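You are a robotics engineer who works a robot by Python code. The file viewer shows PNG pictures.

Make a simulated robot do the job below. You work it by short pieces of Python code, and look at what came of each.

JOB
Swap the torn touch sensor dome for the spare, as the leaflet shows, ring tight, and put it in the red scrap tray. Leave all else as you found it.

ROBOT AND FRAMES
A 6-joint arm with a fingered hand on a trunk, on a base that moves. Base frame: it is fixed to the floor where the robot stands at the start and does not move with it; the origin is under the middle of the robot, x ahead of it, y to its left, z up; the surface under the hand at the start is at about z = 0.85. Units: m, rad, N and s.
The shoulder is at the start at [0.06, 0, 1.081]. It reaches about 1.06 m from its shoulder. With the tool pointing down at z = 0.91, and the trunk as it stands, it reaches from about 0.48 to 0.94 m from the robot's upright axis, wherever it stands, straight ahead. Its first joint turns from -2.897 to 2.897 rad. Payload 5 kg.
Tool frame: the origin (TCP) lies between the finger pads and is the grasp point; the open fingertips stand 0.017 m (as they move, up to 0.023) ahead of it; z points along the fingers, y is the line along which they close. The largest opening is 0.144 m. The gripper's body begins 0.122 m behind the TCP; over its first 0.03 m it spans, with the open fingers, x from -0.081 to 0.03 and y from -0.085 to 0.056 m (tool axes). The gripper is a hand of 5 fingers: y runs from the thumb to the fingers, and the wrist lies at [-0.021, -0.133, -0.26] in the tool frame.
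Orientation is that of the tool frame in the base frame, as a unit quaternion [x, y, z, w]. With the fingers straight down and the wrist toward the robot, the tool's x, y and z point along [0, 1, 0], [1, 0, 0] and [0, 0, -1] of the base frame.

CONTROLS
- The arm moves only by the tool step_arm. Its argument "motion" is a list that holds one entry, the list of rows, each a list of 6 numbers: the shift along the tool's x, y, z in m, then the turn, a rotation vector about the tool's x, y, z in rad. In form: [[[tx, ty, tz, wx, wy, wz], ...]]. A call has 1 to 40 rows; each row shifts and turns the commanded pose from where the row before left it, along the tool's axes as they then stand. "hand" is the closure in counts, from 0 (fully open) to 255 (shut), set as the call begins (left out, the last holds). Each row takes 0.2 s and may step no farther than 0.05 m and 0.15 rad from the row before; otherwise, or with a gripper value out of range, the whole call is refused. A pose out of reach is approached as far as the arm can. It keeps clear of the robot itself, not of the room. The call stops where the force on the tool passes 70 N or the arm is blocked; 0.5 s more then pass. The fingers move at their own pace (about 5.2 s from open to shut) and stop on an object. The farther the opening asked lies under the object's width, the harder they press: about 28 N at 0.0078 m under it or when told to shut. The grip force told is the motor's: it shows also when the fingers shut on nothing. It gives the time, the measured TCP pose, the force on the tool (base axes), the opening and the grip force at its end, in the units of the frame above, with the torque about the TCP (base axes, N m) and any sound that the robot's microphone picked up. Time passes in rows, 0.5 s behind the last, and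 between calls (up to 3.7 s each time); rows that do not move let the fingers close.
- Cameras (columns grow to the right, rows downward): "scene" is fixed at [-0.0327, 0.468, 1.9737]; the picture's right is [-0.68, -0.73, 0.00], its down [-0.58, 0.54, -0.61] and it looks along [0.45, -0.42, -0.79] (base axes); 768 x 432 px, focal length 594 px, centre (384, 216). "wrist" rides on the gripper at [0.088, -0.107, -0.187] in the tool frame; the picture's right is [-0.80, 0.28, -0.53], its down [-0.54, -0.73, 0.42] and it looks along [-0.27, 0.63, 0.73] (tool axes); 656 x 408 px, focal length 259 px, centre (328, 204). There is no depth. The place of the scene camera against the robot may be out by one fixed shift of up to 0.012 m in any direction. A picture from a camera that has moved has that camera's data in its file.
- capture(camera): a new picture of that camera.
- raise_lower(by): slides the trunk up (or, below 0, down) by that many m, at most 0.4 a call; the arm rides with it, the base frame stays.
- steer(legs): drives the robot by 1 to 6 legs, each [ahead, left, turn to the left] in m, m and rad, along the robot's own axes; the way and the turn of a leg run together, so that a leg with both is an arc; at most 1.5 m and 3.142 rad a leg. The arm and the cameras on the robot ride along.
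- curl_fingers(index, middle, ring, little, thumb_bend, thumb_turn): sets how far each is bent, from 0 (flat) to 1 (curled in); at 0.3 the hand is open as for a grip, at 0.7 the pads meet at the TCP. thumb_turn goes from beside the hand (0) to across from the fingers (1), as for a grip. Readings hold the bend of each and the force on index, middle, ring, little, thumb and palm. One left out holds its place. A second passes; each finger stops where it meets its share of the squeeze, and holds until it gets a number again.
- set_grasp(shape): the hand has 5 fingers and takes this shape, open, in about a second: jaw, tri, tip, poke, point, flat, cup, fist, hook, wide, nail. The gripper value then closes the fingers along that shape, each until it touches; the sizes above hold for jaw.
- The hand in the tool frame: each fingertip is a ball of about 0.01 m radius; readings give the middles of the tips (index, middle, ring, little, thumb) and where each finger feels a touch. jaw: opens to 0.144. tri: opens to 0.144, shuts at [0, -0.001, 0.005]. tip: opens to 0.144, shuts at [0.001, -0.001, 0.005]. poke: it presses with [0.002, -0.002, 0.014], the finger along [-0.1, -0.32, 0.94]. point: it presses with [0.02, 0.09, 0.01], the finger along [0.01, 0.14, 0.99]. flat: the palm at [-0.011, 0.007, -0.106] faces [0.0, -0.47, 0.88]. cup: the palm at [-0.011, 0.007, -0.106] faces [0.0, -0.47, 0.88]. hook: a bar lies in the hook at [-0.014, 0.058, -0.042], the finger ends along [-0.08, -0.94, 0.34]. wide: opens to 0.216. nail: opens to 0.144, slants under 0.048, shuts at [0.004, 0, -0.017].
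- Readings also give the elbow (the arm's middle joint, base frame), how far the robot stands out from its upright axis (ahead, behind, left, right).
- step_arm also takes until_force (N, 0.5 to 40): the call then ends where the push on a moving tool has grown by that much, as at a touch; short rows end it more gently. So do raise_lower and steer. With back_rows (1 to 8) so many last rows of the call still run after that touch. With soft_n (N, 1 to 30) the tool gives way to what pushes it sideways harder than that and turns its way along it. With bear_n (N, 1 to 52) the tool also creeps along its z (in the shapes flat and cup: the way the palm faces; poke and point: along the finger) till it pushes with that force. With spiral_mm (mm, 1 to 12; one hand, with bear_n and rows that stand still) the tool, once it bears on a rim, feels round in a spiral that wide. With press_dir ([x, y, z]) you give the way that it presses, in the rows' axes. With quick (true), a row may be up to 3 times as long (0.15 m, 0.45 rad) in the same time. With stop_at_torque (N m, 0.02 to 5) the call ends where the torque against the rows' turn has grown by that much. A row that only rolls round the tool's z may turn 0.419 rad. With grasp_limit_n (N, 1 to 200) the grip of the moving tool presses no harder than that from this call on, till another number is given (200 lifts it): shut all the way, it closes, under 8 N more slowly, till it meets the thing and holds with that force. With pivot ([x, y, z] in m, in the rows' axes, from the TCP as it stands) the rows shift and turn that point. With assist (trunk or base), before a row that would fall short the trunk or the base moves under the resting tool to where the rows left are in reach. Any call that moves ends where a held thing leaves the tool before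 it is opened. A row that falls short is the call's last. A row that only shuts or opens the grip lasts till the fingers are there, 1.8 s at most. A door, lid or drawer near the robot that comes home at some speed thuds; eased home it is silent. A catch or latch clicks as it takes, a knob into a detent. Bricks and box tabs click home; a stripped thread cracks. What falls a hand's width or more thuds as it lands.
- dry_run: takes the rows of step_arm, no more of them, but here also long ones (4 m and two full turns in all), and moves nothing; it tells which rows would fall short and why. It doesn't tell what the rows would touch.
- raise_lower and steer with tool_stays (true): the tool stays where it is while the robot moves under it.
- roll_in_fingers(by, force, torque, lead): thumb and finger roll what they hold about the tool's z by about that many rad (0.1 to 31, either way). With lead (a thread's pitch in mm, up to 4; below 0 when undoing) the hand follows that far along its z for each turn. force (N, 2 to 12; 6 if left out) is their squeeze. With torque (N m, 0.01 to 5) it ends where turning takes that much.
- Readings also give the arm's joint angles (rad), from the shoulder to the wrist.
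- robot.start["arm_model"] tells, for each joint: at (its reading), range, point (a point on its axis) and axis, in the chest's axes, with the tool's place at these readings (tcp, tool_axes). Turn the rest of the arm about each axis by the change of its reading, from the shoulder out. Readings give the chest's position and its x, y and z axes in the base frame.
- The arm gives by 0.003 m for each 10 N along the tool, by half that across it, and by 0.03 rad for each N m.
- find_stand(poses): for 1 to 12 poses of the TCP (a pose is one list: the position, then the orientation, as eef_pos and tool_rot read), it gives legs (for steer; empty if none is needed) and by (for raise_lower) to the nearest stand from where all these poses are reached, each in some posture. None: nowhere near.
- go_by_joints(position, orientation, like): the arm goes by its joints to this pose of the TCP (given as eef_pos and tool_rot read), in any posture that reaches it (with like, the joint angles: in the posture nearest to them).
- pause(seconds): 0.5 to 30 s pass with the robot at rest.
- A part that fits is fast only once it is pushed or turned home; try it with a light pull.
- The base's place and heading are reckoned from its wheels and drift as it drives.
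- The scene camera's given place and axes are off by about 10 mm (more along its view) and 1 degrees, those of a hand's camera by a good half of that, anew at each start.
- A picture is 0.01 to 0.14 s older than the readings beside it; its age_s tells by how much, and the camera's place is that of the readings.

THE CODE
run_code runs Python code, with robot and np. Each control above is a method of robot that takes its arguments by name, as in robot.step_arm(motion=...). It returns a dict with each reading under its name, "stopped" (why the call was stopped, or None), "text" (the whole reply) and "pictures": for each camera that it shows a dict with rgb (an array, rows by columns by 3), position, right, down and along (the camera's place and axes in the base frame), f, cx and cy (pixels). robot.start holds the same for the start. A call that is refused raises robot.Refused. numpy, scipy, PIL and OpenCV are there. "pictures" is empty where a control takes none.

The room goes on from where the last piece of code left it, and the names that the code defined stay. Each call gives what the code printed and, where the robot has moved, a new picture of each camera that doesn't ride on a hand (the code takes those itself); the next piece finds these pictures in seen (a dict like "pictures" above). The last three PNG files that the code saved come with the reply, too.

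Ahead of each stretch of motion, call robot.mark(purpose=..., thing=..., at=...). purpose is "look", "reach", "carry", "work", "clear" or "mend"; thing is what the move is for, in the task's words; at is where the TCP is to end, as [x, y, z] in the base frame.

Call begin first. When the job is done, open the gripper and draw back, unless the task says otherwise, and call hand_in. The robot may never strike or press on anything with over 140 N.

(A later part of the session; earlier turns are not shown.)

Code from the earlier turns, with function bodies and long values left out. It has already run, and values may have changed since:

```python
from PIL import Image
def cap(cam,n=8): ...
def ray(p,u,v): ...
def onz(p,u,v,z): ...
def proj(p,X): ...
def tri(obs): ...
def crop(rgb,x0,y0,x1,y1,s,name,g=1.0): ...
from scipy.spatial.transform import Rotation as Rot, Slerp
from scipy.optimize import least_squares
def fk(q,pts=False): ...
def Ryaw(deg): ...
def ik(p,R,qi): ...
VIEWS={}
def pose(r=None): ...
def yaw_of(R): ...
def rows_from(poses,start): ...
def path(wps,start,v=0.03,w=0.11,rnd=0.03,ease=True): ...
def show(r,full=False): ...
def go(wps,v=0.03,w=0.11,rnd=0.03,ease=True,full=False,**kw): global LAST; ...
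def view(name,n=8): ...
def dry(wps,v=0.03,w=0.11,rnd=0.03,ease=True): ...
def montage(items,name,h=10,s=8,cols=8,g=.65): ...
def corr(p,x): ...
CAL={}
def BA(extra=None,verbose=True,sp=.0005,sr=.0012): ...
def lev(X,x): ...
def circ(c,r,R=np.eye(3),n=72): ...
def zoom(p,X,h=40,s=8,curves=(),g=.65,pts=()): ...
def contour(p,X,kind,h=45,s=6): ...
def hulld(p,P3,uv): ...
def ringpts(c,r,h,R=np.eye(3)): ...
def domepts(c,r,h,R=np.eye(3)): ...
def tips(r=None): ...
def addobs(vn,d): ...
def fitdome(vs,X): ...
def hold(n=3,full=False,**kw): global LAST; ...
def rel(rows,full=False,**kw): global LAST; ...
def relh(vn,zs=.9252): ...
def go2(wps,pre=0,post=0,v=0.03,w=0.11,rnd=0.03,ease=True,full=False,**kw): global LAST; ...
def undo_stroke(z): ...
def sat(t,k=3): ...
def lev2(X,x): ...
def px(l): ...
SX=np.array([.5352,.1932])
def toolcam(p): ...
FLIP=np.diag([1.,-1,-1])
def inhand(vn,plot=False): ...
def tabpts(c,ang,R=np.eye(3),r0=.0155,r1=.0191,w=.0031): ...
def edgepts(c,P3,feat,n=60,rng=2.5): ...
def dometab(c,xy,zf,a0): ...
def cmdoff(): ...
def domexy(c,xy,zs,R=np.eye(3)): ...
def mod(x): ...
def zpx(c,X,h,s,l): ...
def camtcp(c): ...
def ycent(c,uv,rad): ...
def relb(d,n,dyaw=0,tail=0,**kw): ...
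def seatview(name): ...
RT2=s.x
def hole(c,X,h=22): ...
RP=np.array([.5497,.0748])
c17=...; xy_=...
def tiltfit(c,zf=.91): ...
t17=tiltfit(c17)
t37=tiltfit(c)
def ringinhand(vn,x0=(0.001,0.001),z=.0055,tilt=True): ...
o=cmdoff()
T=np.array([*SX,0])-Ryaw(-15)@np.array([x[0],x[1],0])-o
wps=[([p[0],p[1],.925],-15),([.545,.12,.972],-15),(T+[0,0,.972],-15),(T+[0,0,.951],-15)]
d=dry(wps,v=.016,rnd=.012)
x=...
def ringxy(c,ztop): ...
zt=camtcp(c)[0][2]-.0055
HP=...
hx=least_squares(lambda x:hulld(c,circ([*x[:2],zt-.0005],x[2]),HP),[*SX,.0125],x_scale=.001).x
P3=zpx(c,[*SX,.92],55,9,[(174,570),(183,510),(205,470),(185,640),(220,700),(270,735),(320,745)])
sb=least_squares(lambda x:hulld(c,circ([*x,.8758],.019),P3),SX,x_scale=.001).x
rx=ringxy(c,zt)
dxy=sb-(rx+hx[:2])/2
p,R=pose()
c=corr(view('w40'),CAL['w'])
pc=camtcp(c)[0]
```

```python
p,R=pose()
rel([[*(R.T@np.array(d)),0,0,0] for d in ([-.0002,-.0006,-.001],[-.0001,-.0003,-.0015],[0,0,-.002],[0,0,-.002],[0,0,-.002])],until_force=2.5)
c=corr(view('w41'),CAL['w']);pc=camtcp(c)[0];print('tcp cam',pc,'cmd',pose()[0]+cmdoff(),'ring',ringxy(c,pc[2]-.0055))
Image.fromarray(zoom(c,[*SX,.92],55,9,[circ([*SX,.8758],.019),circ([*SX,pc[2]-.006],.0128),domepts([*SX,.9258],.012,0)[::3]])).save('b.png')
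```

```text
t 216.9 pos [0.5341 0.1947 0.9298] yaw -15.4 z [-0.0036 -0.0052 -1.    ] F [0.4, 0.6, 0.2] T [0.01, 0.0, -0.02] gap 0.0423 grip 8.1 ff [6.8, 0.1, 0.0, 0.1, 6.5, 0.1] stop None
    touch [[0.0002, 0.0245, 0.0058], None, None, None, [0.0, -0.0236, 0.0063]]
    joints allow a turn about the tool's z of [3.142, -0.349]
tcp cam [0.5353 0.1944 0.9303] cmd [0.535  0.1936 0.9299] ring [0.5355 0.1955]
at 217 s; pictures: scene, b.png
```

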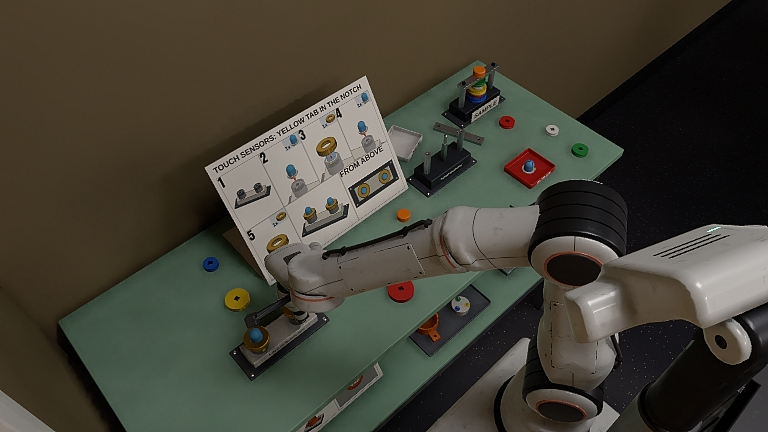

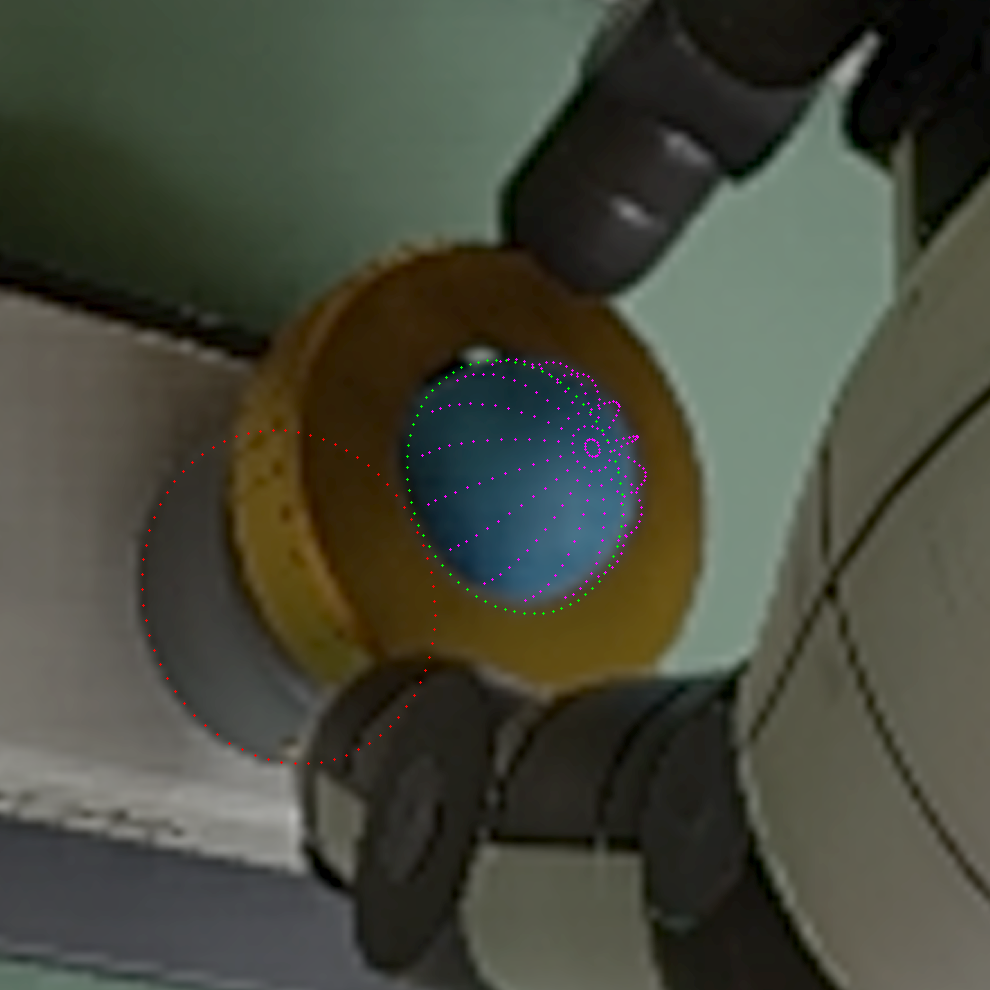

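```python
p,R=pose()
rel([[*(R.T@np.array(d)),0,0,0] for d in ([-.0002,-.0005,-.001],)]+[[0,0,.0012,0,0,0]]*9,until_force=3,full=True)
def ringview(name,ztop=None):
    c=corr(view(name),CAL['w']);pc=camtcp(c)[0];zt=ztop or pc[2]-.0055
    print('tcp cam',pc,'cmd',pose()[0]+cmdoff());relh(name,.9258)
    Image.fromarray(zoom(c,[*SX,.912],55,9,[circ([*SX,.8758],.019),circ([*SX,zt-.0005],.025),circ([*SX,.9258],.012)])).save('b.png');return c
c=ringview('w42')
for k in ('w4','w11','w12','w13'): relh(k,.9258)
```

```text
t: 219.0
eef_pos: [0.5331, 0.1928, 0.9236]
tool_rot: [0.795, 0.606, -0.003, 0.001]
force: [-0.2, 0.6, -0.3]
torque: [0.04, 0.05, 0.04]
finger_gap: 0.0422
grip_force: 7.9
shape: tip
bend: [0.57, 1.0, 1.0, 1.0, 0.59, 1.0]
finger forces: [7.0, 0.0, 0.1, 0.1, 7.4, 0.0]
fingertips: [[-0.0003, 0.0315, 0.0064], [-0.012, -0.004, -0.0838], [-0.0353, -0.006, -0.0934], [-0.0516, -0.0077, -0.1002], [0.0003, -0.0315, 0.0052]]
touch: [[-0.0006, 0.0255, 0.0062], -, -, -, [0.0002, -0.0224, 0.0055]]
joint angles: [-0.55, 0.08, 0.0, 2.222, -1.112, 0.668, 1.388]
elbow: [0.1205, 0.0338, 1.4328]
joints allow a turn about the tool's z of: [3.142, -0.349]
trunk travel left (down, up): [-0.49, 0.1]
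robot x, y, heading: [-0.0005, -0.0011, -0.003]
stands out: [0.604, 0.319, 0.331, 0.319]
chest position: [0.0014, 0.0016, 1.0804]
chest axes: [[1.0, 0.0, -0.0006], [0.0, 1.0, -0.001], [0.0006, 0.001, 1.0]]
stopped in row 8: the force on the tool changed by as much as was asked; the commanded pose now lies on the row's line, as far along as the tool got
tcp cam [0.5341 0.193  0.9242] cmd [0.5346 0.193  0.9232]
w42 dome [0.5349 0.1928 0.0067 0.0121] ringtop by dome 0.9191 by outline [0.9149]
w4 dome [0.5356 0.1935 0.0113 0.0118] ringtop by dome 0.9145 by outline [0.911]
w11 dome [0.5347 0.194  0.0071 0.0118] ringtop by dome 0.9187 by outline [0.9147]
w12 dome [0.5351 0.1932 0.0065 0.0121] ringtop by dome 0.9193 by outline [0.9156]
w13 dome [0.5342 0.1957 0.0018 0.012 ] ringtop by dome 0.9240 by outline [0.9206]
at 219 s; pictures: scene, b.png
```

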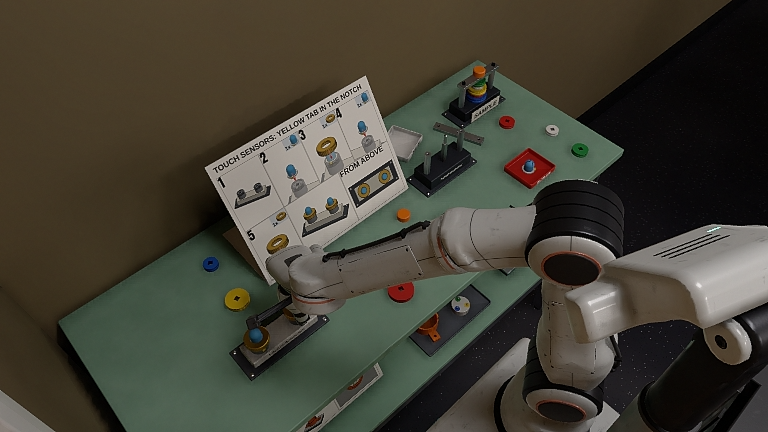

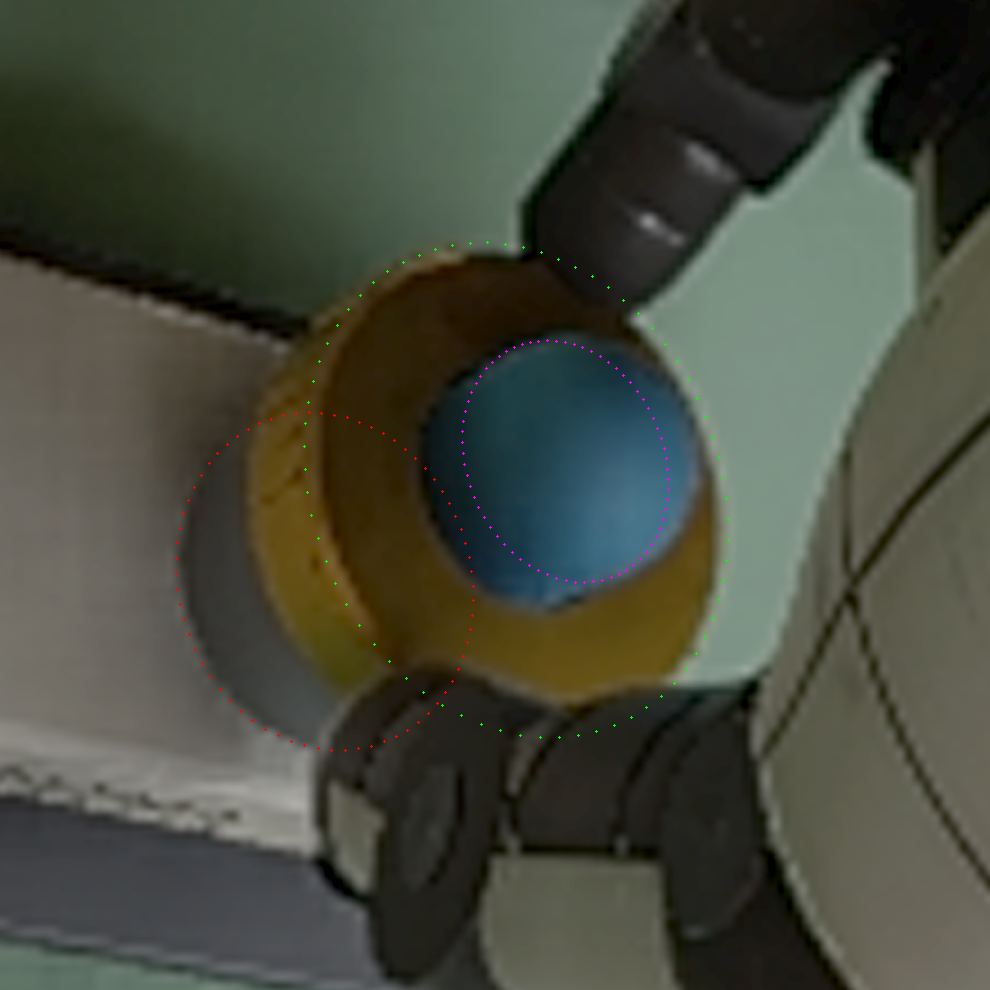

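```python
robot.mark(purpose='work',thing='ring (screw it on tight)',at=[*SX,.91])
def goc(T,yaw,**kw):
    return go2([(np.array(T,float)-cmdoff(),yaw)],**kw)
zc=(pose()[0]+cmdoff())[2]
goc([.5350,.1933,zc-.0008],-160,w=.145,bear_n=2.5,stop_at_torque=.2,full=True)
TURN=[-15.4-yaw_of(pose()[1])]
c=ringview('w43')
```

```text
t: 223.3
eef_pos: [0.5345, 0.1926, 0.9219]
tool_rot: [0.819, -0.574, 0.004, -0.001]
force: [2.7, 0.6, 2.8]
torque: [-0.01, 0.02, 0.04]
finger_gap: 0.0426
grip_force: 7.7
shape: tip
bend: [0.57, 1.0, 1.0, 1.0, 0.58, 1.0]
finger forces: [6.1, 0.1, 0.0, 0.0, 8.1, 0.0]
fingertips: [[-0.0003, 0.0315, 0.0064], [-0.012, -0.004, -0.0838], [-0.0353, -0.006, -0.0934], [-0.0516, -0.0077, -0.1002], [-0.0011, -0.0325, 0.0036]]
touch: [[0.0003, 0.024, 0.0056], -, -, -, [0.0006, -0.024, 0.0048]]
joint angles: [-0.414, 0.698, 0.0, 1.321, -0.742, 2.197, 2.426]
elbow: [0.2966, 0.1003, 1.3273]
joints allow a turn about the tool's z of: [0.698, -2.967]
trunk travel left (down, up): [-0.49, 0.1]
robot x, y, heading: [-0.0005, -0.0011, -0.003]
stands out: [0.715, 0.319, 0.326, 0.319]
chest position: [0.0022, 0.0019, 1.0804]
chest axes: [[1.0, 0.0001, -0.0013], [-0.0001, 1.0, -0.0012], [0.0013, 0.0012, 1.0]]
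tcp cam [0.5377 0.1931 0.9211] cmd [0.5347 0.1926 0.921 ]
w43 dome [0.5392 0.1918 0.0068 0.0114] ringtop by dome 0.9190 by outline [0.9175]
at 223 s; pictures: scene, b.png
```

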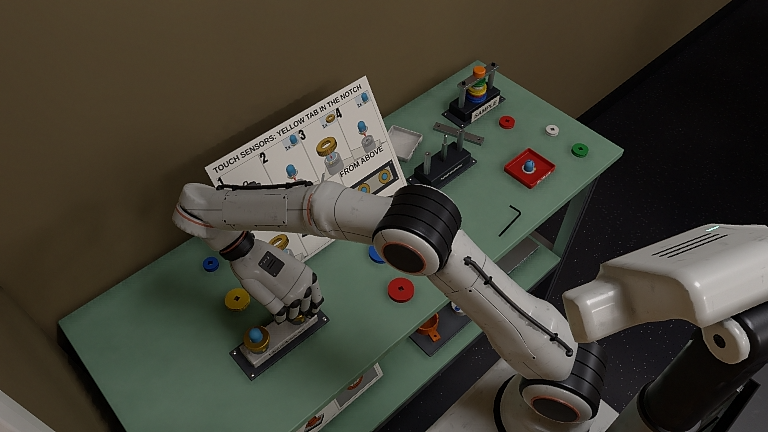

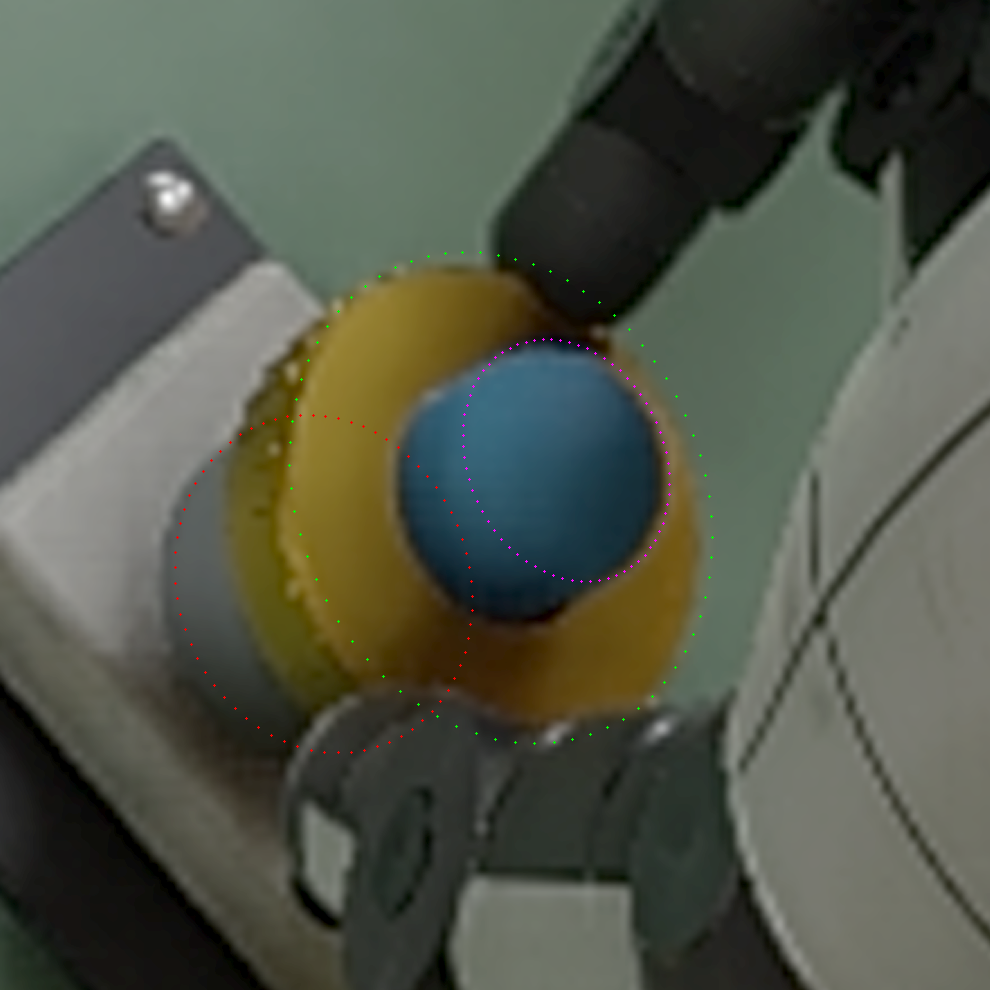

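```python
def do_stroke(z,name,tq=.2,end=-175):
    goc([.5349,.1938,z],-12,pre=1,w=.145,hand=145)
    view(name);relh(name,.9258)
    hold(2,hand=185,grasp_limit_n=10)
    y0=yaw_of(pose()[1])
    r=goc([.5350,.1930,z-.0012],end,w=.145,stop_at_torque=tq)
    y1=yaw_of(pose()[1]);TURN.append((y0-y1)%360);print('turned',np.round(TURN),sum(TURN))
    return r['stopped'] is None
print(dry([([.535,.193,.915],-177)])['text'][:25])
ok=do_stroke(.9155,'w44')
if ok: ok=do_stroke(.9145,'w45')
c=ringview('w46',.915)
Image.fromarray(np.hstack([zoom(corr(VIEWS[k],CAL['w']),[*SX,.908],42,6) for k in ('w42','w44','w45')])).save('a.png')
```

```text
5 every row is in reach
fingertips at the last pose, as now bent (base frame): [[0.503, 0.192, 0.908], [0.538, 0.205, 0.998], [0.539, 0.228, 1.007], [0.54, 0.245, 1.014], [0.568, 0.196, 0.91]]
every row is in reach
fin
t 229.0 pos [0.5348 0.1943 0.9156] yaw -11.8 z [-0.0056  0.0006 -1.    ] F [0.9, 0.5, 0.1] T [0.05, 0.0, 0.03] gap 0.0605 grip 0.1 ff [0.0, 0.0, 0.0, 0.0, 0.0, 0.0] stop None
    joints allow a turn about the tool's z of [3.142, -0.349]
w44 dome [0.5335 0.1939 0.0079 0.0118] ringtop by dome 0.9179 by outline [0.9141]
t 230.5 pos [0.5354 0.1945 0.9159] yaw -11.9 z [-0.0028  0.0003 -1.    ] F [2.6, -0.8, 0.0] T [-0.02, -0.03, 0.03] gap 0.0444 grip 10.1 ff [10.0, 0.0, 0.1, 0.1, 7.4, 0.1] stop None
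    mean force [0.92, -0.31, 0.22]
    touch [[-0.0016, 0.0244, 0.0057], None, None, None, [-0.0002, -0.0245, 0.0041]]
    joints allow a turn about the tool's z of [3.142, -0.349]
t 235.4 pos [0.5333 0.1938 0.914 ] yaw -175.1 z [ 0. -0. -1.] F [-2.1, -2.9, 2.9] T [0.03, -0.02, 0.02] gap 0.0454 grip 9.8 ff [10.7, 0.0, 0.1, 0.1, 8.4, 0.0] stop None
    touch [[0.0, 0.0244, 0.0046], None, None, None, [0.0009, -0.0248, 0.004]]
    joints allow a turn about the tool's z of [0.349, -3.142]
turned [145. 163.] 307.77587277659177
t 241.3 pos [0.5332 0.1943 0.9144] yaw -11.9 z [ 0.0006  0.0056 -1.    ] F [0.4, 0.4, 0.3] T [0.05, -0.01, -0.03] gap 0.0617 grip 0.1 ff [0.1, 0.0, 0.0, 0.1, 0.1, 0.0] stop None
    joints allow a turn about the tool's z of [3.142, -0.349]
w45 dome [0.5347 0.1923 0.0093 0.0118] ringtop by dome 0.9165 by outline [0.913]
t 243.2 pos [0.5337 0.1941 0.9137] yaw -11.9 z [ 0.0003  0.0028 -1.    ] F [1.0, 0.6, 0.4] T [0.0, -0.08, -0.03] gap 0.0452 grip 9.9 ff [8.8, 0.0, 0.1, 0.0, 8.6, 0.0] stop None
    mean force [0.33, 0.21, -0.03]
    touch [[0.0009, 0.0242, 0.0059], None, None, None, [-0.0008, -0.0253, 0.0034]]
    joints allow a turn about the tool's z of [3.142, -0.349]
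t 248.0 pos [0.5352 0.1926 0.9146] yaw -175.1 z [-0.0027 -0.0029 -1.    ] F [-0.6, -4.6, 0.2] T [-0.05, 0.0, 0.01] gap 0.0451 grip 10.4 ff [8.8, 0.0, 0.1, 0.0, 8.1, 0.1] stop None
    touch [[0.0014, 0.0249, 0.005], None, None, None, [-0.0011, -0.0256, 0.0039]]
    joints allow a turn about the tool's z of [0.349, -3.142]
turned [145. 163. 163.] 470.9754419192784
tcp cam [0.5365 0.193  0.9138] cmd [0.535  0.1937 0.9139]
w46 dome [0.5359 0.1922 0.0092 0.0118] ringtop by dome 0.9166 by outline [0.9152]
at 248 s; pictures: scene, b.png, a.png
```

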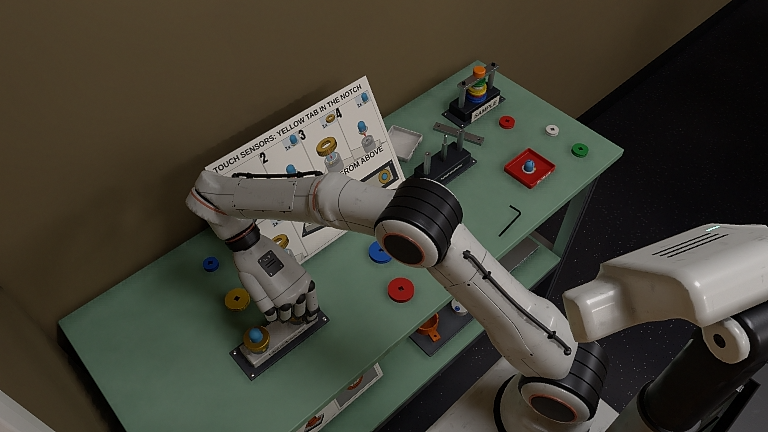

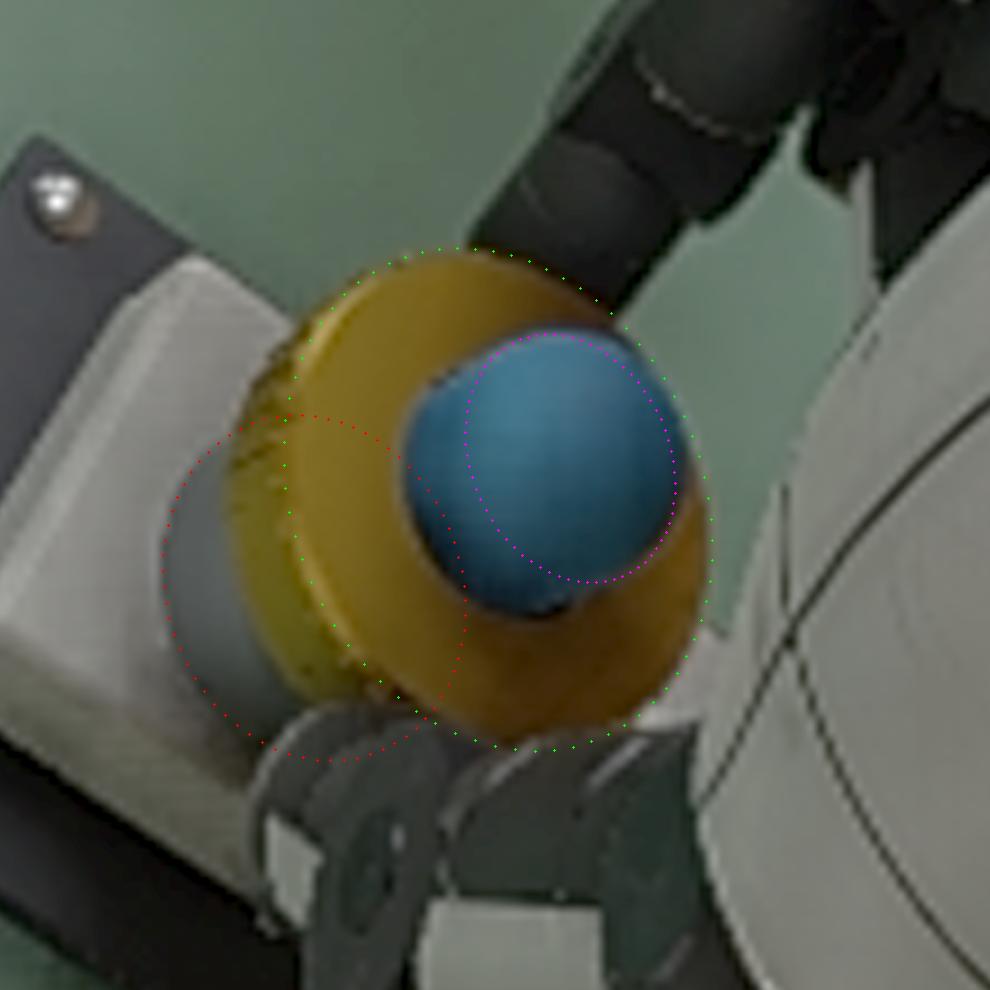

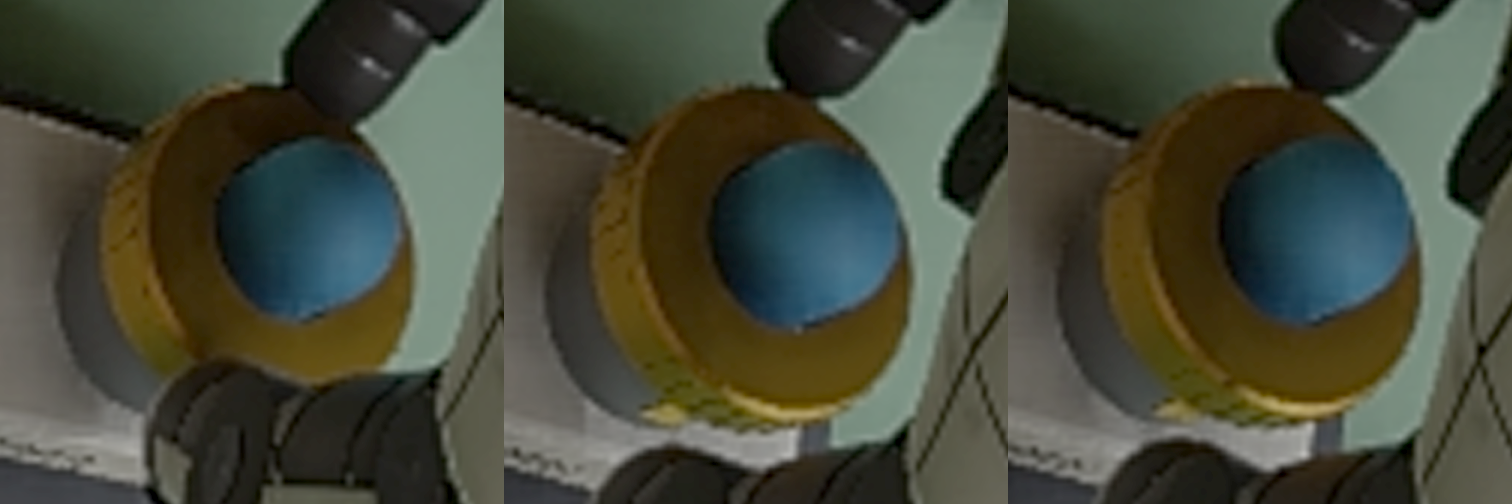

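```python
def do_stroke(z,name,tq=.2,end=-175):
    goc([.5352,.1939,z],-12,pre=1,w=.145,hand=145)
    view(name);relh(name,.9258)
    hold(2,hand=185,grasp_limit_n=12)
    y0=yaw_of(pose()[1])
    r=goc([.5347,.1918,z-.001],end,w=.145,stop_at_torque=tq)
    y1=yaw_of(pose()[1]);TURN.append((y0-y1)%360);print('turned',np.round(TURN),sum(TURN))
    return r['stopped'] is None and r['torque'][2]<.12
ok=do_stroke(.9128,'w47')
if ok: ok=do_stroke(.9118,'w48')
c=ringview('w49',.913)
```

```text
t 254.5 pos [0.5354 0.1953 0.9112] yaw -11.9 z [ 0.0025 -0.0031 -1.    ] F [0.1, -0.7, 0.3] T [-0.01, 0.0, -0.01] gap 0.0611 grip 0.1 ff [0.0, 0.0, 0.0, 0.0, 0.0, 0.1] stop None
    joints allow a turn about the tool's z of [3.142, -0.349]
w47 dome [0.5357 0.194  0.0096 0.0118] ringtop by dome 0.9162 by outline [0.9126]
t 256.0 pos [0.5357 0.1952 0.9113] yaw -12.0 z [ 0.0044  0.001  -1.    ] F [1.8, -0.3, 0.5] T [-0.02, -0.02, 0.0] gap 0.0449 grip 12.2 ff [10.6, 0.0, 0.0, 0.0, 10.1, 0.0] stop None
    mean force [0.16, -0.01, 0.06]
    touch [[-0.0001, 0.025, 0.0054], None, None, None, [0.0009, -0.0258, 0.0032]]
    joints allow a turn about the tool's z of [3.142, -0.349]
t 260.8 pos [0.5353 0.1915 0.9123] yaw -174.7 z [-0.0056 -0.0003 -1.    ] F [-1.8, -2.3, -0.1] T [0.0, 0.07, 0.05] gap 0.0437 grip 11.9 ff [12.7, 0.0, 0.0, 0.1, 9.8, 0.0] stop None
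    touch [[-0.0003, 0.0244, 0.0059], None, None, None, [0.0017, -0.0257, 0.0046]]
    joints allow a turn about the tool's z of [0.349, -3.142]
turned [145. 163. 163. 163.] 633.6895116409706
t 266.7 pos [0.5365 0.1943 0.9126] yaw -11.9 z [ 0.0041 -0.0018 -1.    ] F [-0.2, 0.2, 0.7] T [-0.06, 0.04, 0.03] gap 0.0605 grip 0.1 ff [0.0, 0.1, 0.0, 0.0, 0.1, 0.0] stop None
    joints allow a turn about the tool's z of [3.142, -0.349]
w48 dome [0.5348 0.1935 0.01   0.0118] ringtop by dome 0.9158 by outline [0.912]
t 268.2 pos [0.5359 0.1941 0.9125] yaw -12.0 z [ 0.0041 -0.0019 -1.    ] F [-0.1, -1.1, -0.7] T [0.02, 0.03, -0.01] gap 0.0443 grip 11.6 ff [10.8, 0.0, 0.1, 0.0, 10.3, 0.1] stop None
    mean force [0.09, -0.13, 0.27]
    touch [[0.0006, 0.0229, 0.0049], None, None, None, [-0.0011, -0.0251, 0.0035]]
    joints allow a turn about the tool's z of [3.142, -0.349]
t 273.1 pos [0.5328 0.1927 0.9113] yaw -174.9 z [-0.003   0.0027 -1.    ] F [-0.5, -1.1, 2.8] T [0.01, -0.02, 0.05] gap 0.0427 grip 10.7 ff [10.7, 0.0, 0.1, 0.1, 10.3, 0.0] stop None
    touch [[0.0013, 0.0227, 0.0065], None, None, None, [-0.0001, -0.0249, 0.0043]]
    joints allow a turn about the tool's z of [0.349, -3.142]
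turned [145. 163. 163. 163. 163.] 796.5655956954444
tcp cam [0.5352 0.1924 0.9101] cmd [0.5347 0.1919 0.9102]
w49 dome [0.5369 0.1916 0.0103 0.0117] ringtop by dome 0.9155 by outline [0.9141]
at 273 s; pictures: scene, b.png
```

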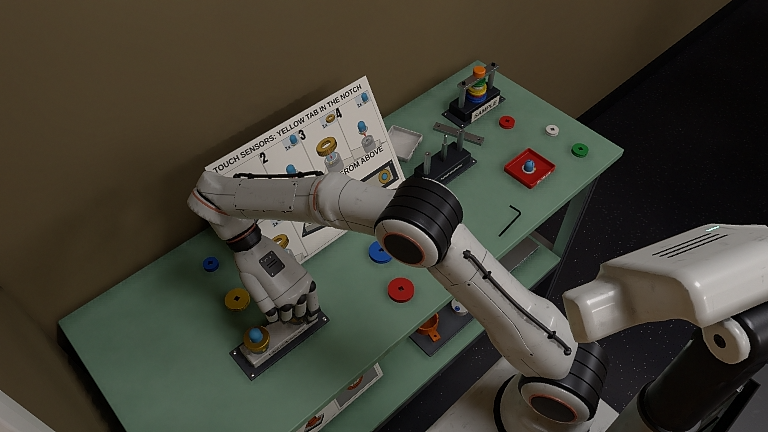

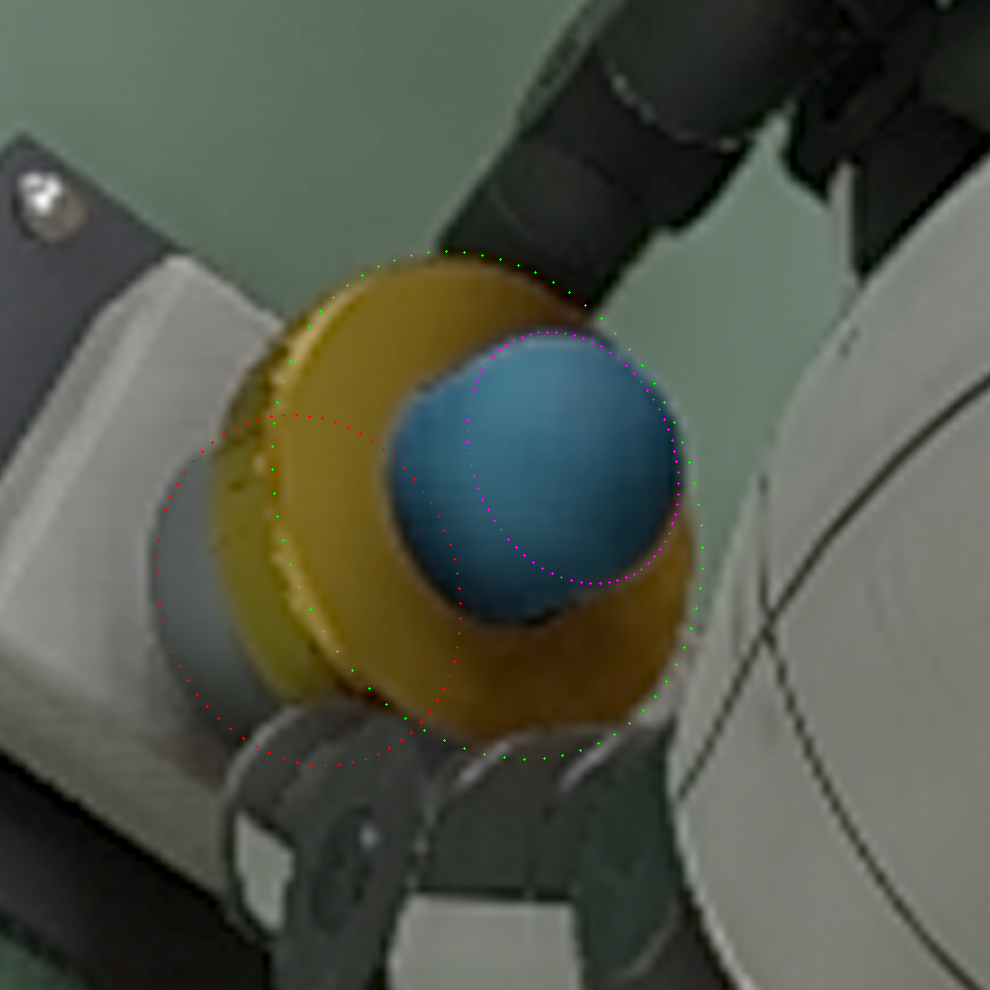

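```python
ok=do_stroke(.9113,'w50')
if ok:
    z=.9107
    goc([.5352,.1939,z],-12,pre=1,w=.145,hand=145)
    view('w51');relh('w51',.9258)
    hold(2,hand=190,grasp_limit_n=14)
    y0=yaw_of(pose()[1])
    r=goc([.5347,.1918,z-.0007],-175,w=.09,stop_at_torque=.2,full=True)
    y1=yaw_of(pose()[1]);TURN.append((y0-y1)%360);print('turned',np.round(TURN),sum(TURN))
c=ringview('w52',.912)
```

```text
t 279.1 pos [0.5357 0.1935 0.9117] yaw -12.2 z [ 0.0038 -0.0047 -1.    ] F [0.2, 0.4, 0.5] T [-0.03, 0.06, -0.03] gap 0.0622 grip 0.1 ff [0.1, 0.0, 0.0, 0.0, 0.0, 0.0] stop None
    joints allow a turn about the tool's z of [3.142, -0.349]
w50 dome [0.5351 0.1937 0.0111 0.0117] ringtop by dome 0.9147 by outline [0.911]
t 281.0 pos [0.5352 0.1935 0.9115] yaw -12.2 z [ 0.0038 -0.0047 -1.    ] F [-0.3, 0.4, 0.3] T [-0.02, 0.03, 0.07] gap 0.0475 grip 12.0 ff [10.0, 0.1, 0.0, 0.0, 10.5, 0.0] stop None
    mean force [-0.11, -0.07, -0.16]
    touch [[-0.0014, 0.0245, 0.0048], None, None, None, [0.0013, -0.0243, 0.0034]]
    joints allow a turn about the tool's z of [3.142, -0.349]
t 285.8 pos [0.5354 0.1929 0.9104] yaw -175.0 z [-0.003   0.0027 -1.    ] F [-2.0, 0.7, 1.7] T [0.04, 0.01, 0.05] gap 0.0473 grip 11.8 ff [11.6, 0.0, 0.0, 0.1, 9.6, 0.0] stop None
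    touch [[-0.0011, 0.0252, 0.0051], None, None, None, [0.0003, -0.025, 0.0041]]
    joints allow a turn about the tool's z of [0.349, -3.142]
turned [145. 163. 163. 163. 163. 163.] 959.3582553971014
t 291.7 pos [0.535  0.1928 0.9094] yaw -11.8 z [ 0.0016  0.0013 -1.    ] F [-0.6, 0.7, 0.8] T [0.02, -0.06, 0.0] gap 0.0619 grip 0.0 ff [0.1, 0.0, 0.0, 0.0, 0.0, 0.1] stop None
    joints allow a turn about the tool's z of [3.142, -0.349]
w51 dome [0.5341 0.1933 0.0113 0.0119] ringtop by dome 0.9145 by outline [0.9106]
t 293.2 pos [0.5363 0.1925 0.91  ] yaw -11.9 z [ 0.0031  0.0025 -1.    ] F [-0.5, 1.5, -1.0] T [0.0, -0.07, -0.02] gap 0.0459 grip 14.2 ff [10.9, 0.1, 0.1, 0.0, 11.1, 0.1] stop None
    mean force [-0.27, 0.16, 0.05]
    touch [[-0.0005, 0.0241, 0.0045], None, None, None, [0.0002, -0.0229, 0.0043]]
    joints allow a turn about the tool's z of [3.142, -0.349]
t: 298.9
eef_pos: [0.5349, 0.1916, 0.9099]
tool_rot: [0.942, -0.335, -0.001, 0.002]
force: [0.4, -0.1, -0.2]
torque: [0.03, -0.01, 0.23]
finger_gap: 0.0437
grip_force: 14.3
shape: tip
bend: [0.58, 1.0, 1.0, 1.0, 0.58, 1.0]
finger forces: [13.1, 0.1, 0.1, 0.1, 12.2, 0.0]
fingertips: [[0.001, 0.031, 0.0054], [-0.0112, -0.003, -0.083], [-0.0348, -0.0058, -0.0933], [-0.0524, -0.0079, -0.1006], [-0.0023, -0.0336, 0.0038]]
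touch: [[-0.0001, 0.023, 0.0048], -, -, -, [-0.0007, -0.0244, 0.0044]]
joint angles: [-0.517, 0.658, 0.0, 1.422, -0.916, 2.059, 2.126]
elbow: [0.2742, 0.119, 1.3389]
joints allow a turn about the tool's z of: [1.222, -2.443]
trunk travel left (down, up): [-0.49, 0.1]
robot x, y, heading: [-0.0005, -0.0011, -0.003]
stands out: [0.702, 0.319, 0.372, 0.319]
chest position: [0.002, 0.0018, 1.0804]
chest axes: [[1.0, 0.0, -0.0012], [0.0, 1.0, -0.0012], [0.0012, 0.0012, 1.0]]
stopped in row 25: the torque grew by the amount asked; the commanded pose is now the measured one
turned [145. 163. 163. 163. 163. 163. 117.] 1076.5824390113878
tcp cam [0.5375 0.1924 0.9093] cmd [0.5351 0.1922 0.9095]
w52 dome [0.537  0.1926 0.0152 0.0108] ringtop by dome 0.9106 by outline [0.9124]
at 299 s; pictures: scene, b.png
```

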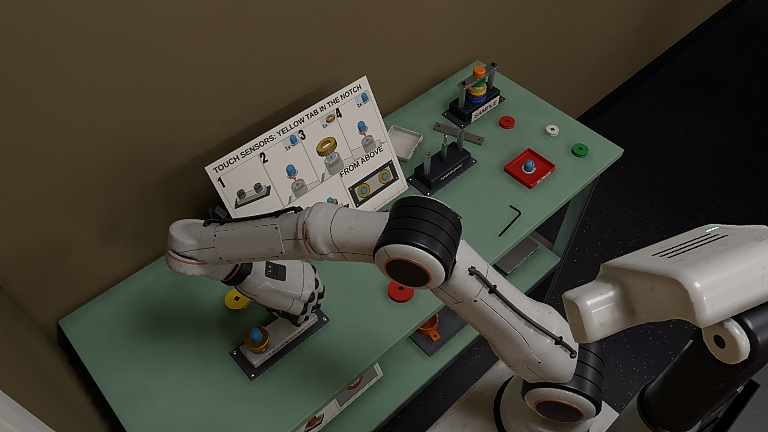

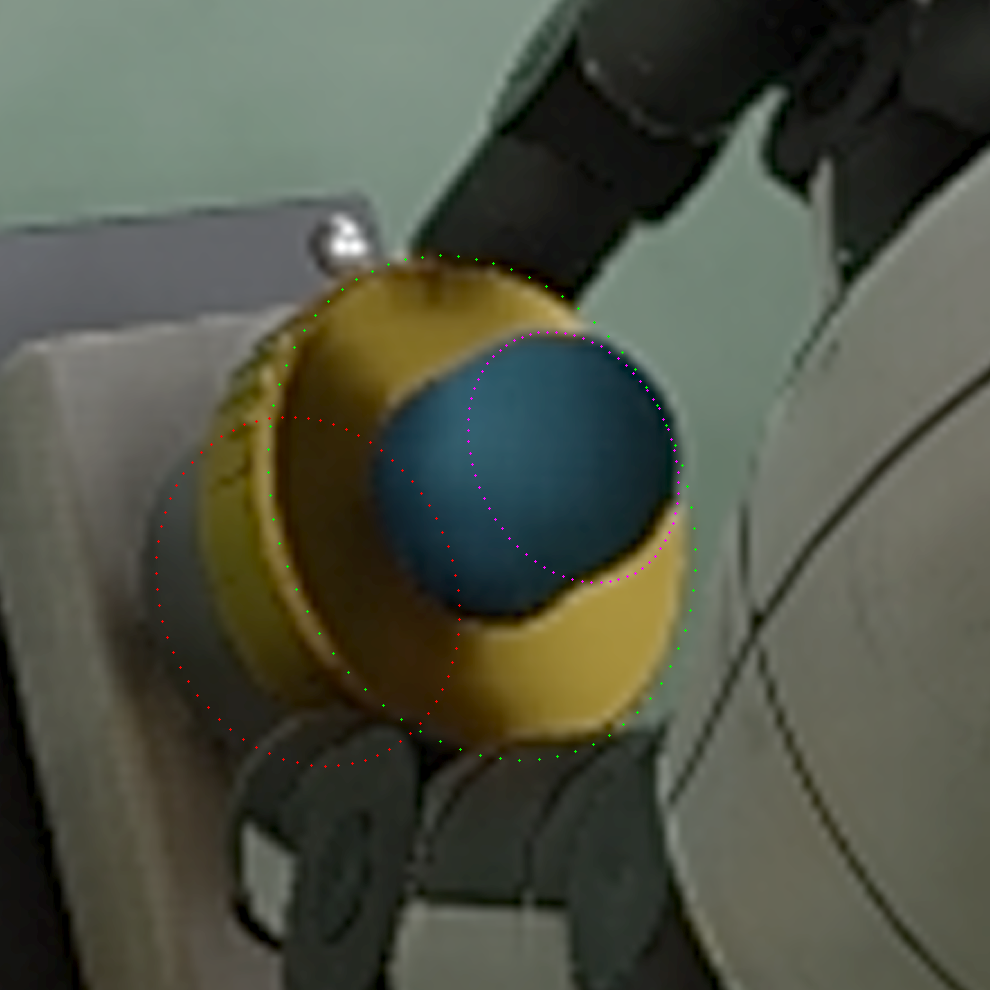

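```python
rel([[0,0,0,0,0,.025]]*10+[[0]*6]*2,stop_at_torque=.18,full=True)
print(yaw_of(pose()[1]))
c=ringview('w53',.912)
Image.fromarray(np.hstack([zoom(corr(VIEWS[k],CAL['w']),[*SX,.908],42,8) for k in ('w52','w53')])).save('a.png')
```

```text
t: 302.4
eef_pos: [0.5365, 0.1925, 0.9109]
tool_rot: [0.907, -0.421, 0.002, 0.004]
force: [-1.2, -0.1, 1.2]
torque: [-0.01, 0.0, 0.3]
finger_gap: 0.0423
grip_force: 14.2
shape: tip
bend: [0.58, 1.0, 1.0, 1.0, 0.59, 1.0]
finger forces: [12.4, 0.2, 0.1, 0.0, 12.2, 0.1]
fingertips: [[-0.0001, 0.0308, 0.0062], [-0.0112, -0.003, -0.083], [-0.0348, -0.0058, -0.0933], [-0.0524, -0.0079, -0.1006], [-0.0001, -0.0333, 0.0048]]
touch: [[-0.0008, 0.0234, 0.0052], -, -, -, [0.0014, -0.0234, 0.004]]
joint angles: [-0.485, 0.688, 0.0, 1.375, -0.869, 2.124, 2.22]
elbow: [0.2877, 0.1192, 1.3306]
joints allow a turn about the tool's z of: [0.873, -2.618]
trunk travel left (down, up): [-0.49, 0.1]
robot x, y, heading: [-0.0005, -0.0011, -0.003]
stands out: [0.705, 0.319, 0.362, 0.319]
chest position: [0.0021, 0.002, 1.0803]
chest axes: [[1.0, 0.0, -0.0012], [0.0, 1.0, -0.0013], [0.0012, 0.0013, 1.0]]
stopped in row 9: the torque grew by the amount asked; the commanded pose is now the measured one
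-139.7995180340511
tcp cam [0.5367 0.1929 0.9094] cmd [0.535  0.1927 0.9097]
w53 dome [0.5374 0.1923 0.0127 0.0114] ringtop by dome 0.9131 by outline [0.9135]
at 302 s; pictures: scene, b.png, a.png
```

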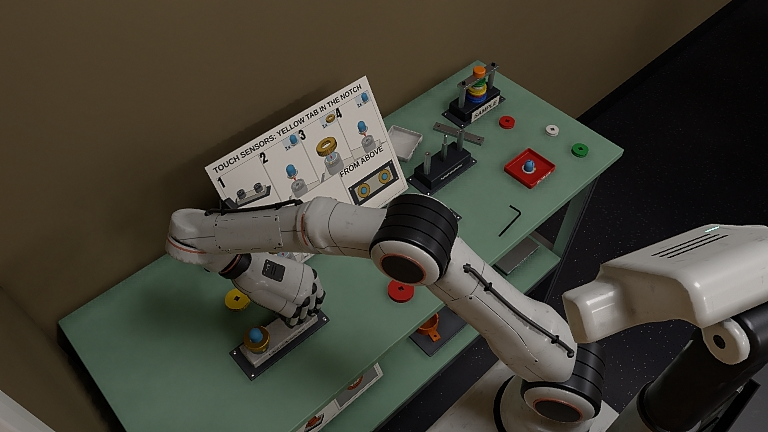

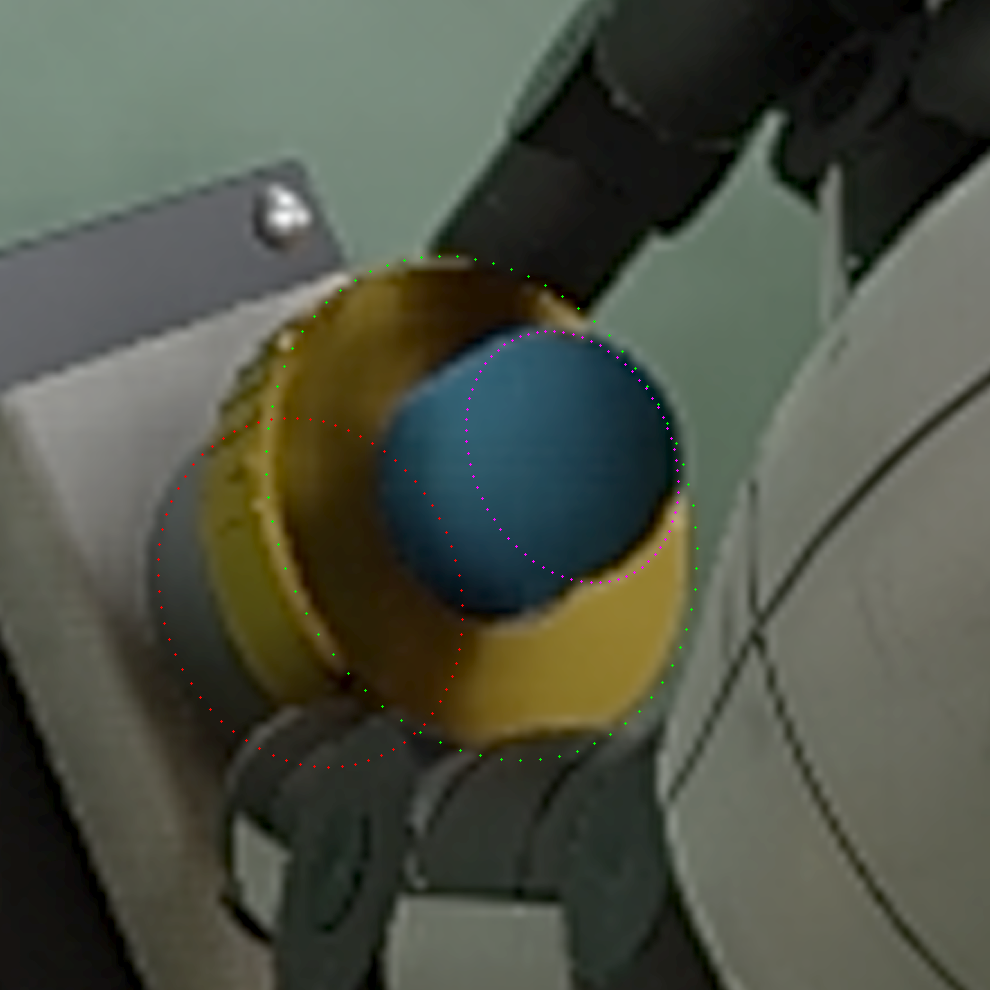

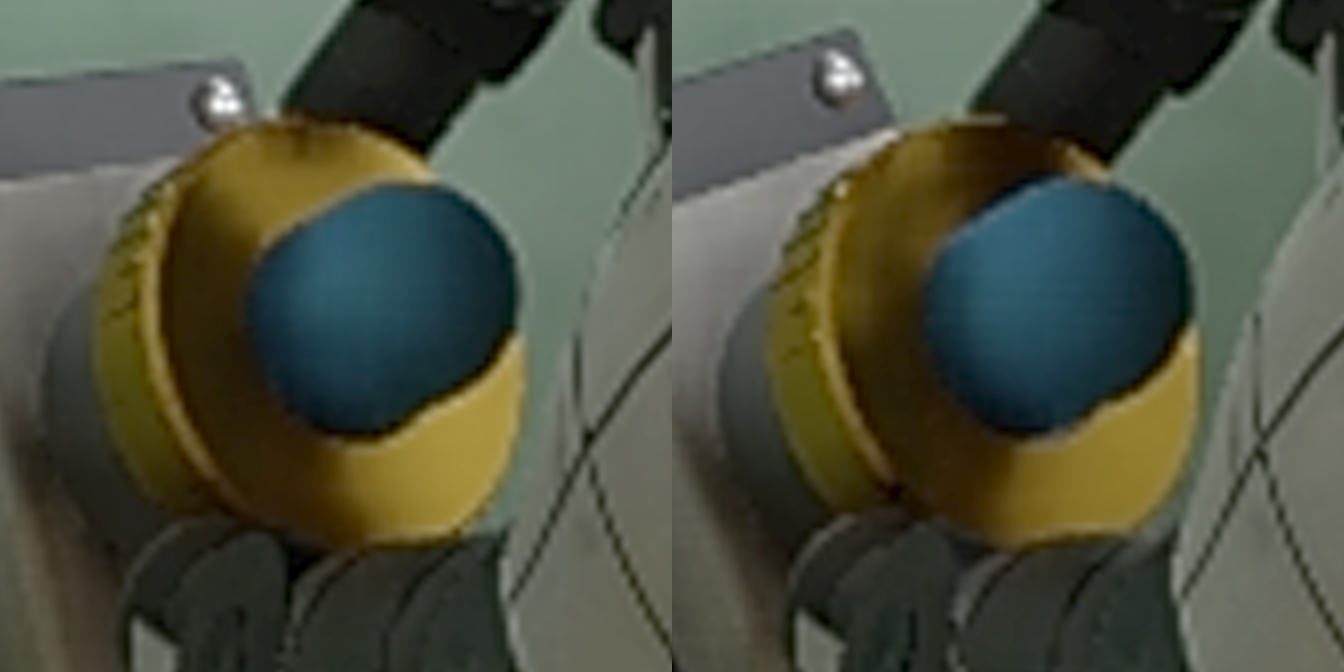

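```python
y0=yaw_of(pose()[1])
rel([[0]*6]*2+[[0,0,0,0,0,.025]]*18+[[0]*6]*1,stop_at_torque=.27,grasp_limit_n=22,full=True)
print(y0-yaw_of(pose()[1]))
c=ringview('w54',.912)
Image.fromarray(np.hstack([zoom(toolcam(VIEWS[k]),[0,0,.003],50,5) for k in ('w52','w53','w54')])).save('a.png')
```

```text
t: 305.0
eef_pos: [0.5366, 0.1929, 0.911]
tool_rot: [0.888, -0.46, 0.001, 0.003]
force: [-1.8, -1.1, 0.2]
torque: [-0.08, 0.03, 0.54]
finger_gap: 0.0404
grip_force: 20.8
shape: tip
bend: [0.57, 1.0, 1.0, 1.0, 0.6, 1.0]
finger forces: [21.9, 0.1, 0.1, 0.1, 20.3, 0.0]
fingertips: [[0.0006, 0.0313, 0.0062], [-0.0112, -0.003, -0.083], [-0.0348, -0.0058, -0.0933], [-0.0524, -0.0079, -0.1006], [-0.0009, -0.0324, 0.0035]]
touch: [[0.0006, 0.025, 0.0061], -, -, -, [-0.0004, -0.0238, 0.003]]
joint angles: [-0.468, 0.702, 0.0, 1.353, -0.841, 2.15, 2.265]
elbow: [0.291, 0.1164, 1.3248]
joints allow a turn about the tool's z of: [0.873, -2.618]
trunk travel left (down, up): [-0.49, 0.1]
robot x, y, heading: [-0.0005, -0.0011, -0.003]
stands out: [0.705, 0.319, 0.356, 0.319]
chest position: [0.002, 0.0019, 1.0804]
chest axes: [[1.0, 0.0001, -0.0011], [-0.0001, 1.0, -0.0012], [0.0011, 0.0012, 1.0]]
stopped in row 7: the torque grew by the amount asked; the commanded pose is now the measured one
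4.970995768897922
tcp cam [0.5346 0.1941 0.9117] cmd [0.5354 0.193  0.9096]
w54 dome [0.534  0.1927 0.0112 0.0122] ringtop by dome 0.9146 by outline [0.9134]
at 305 s; pictures: scene, b.png, a.png
```

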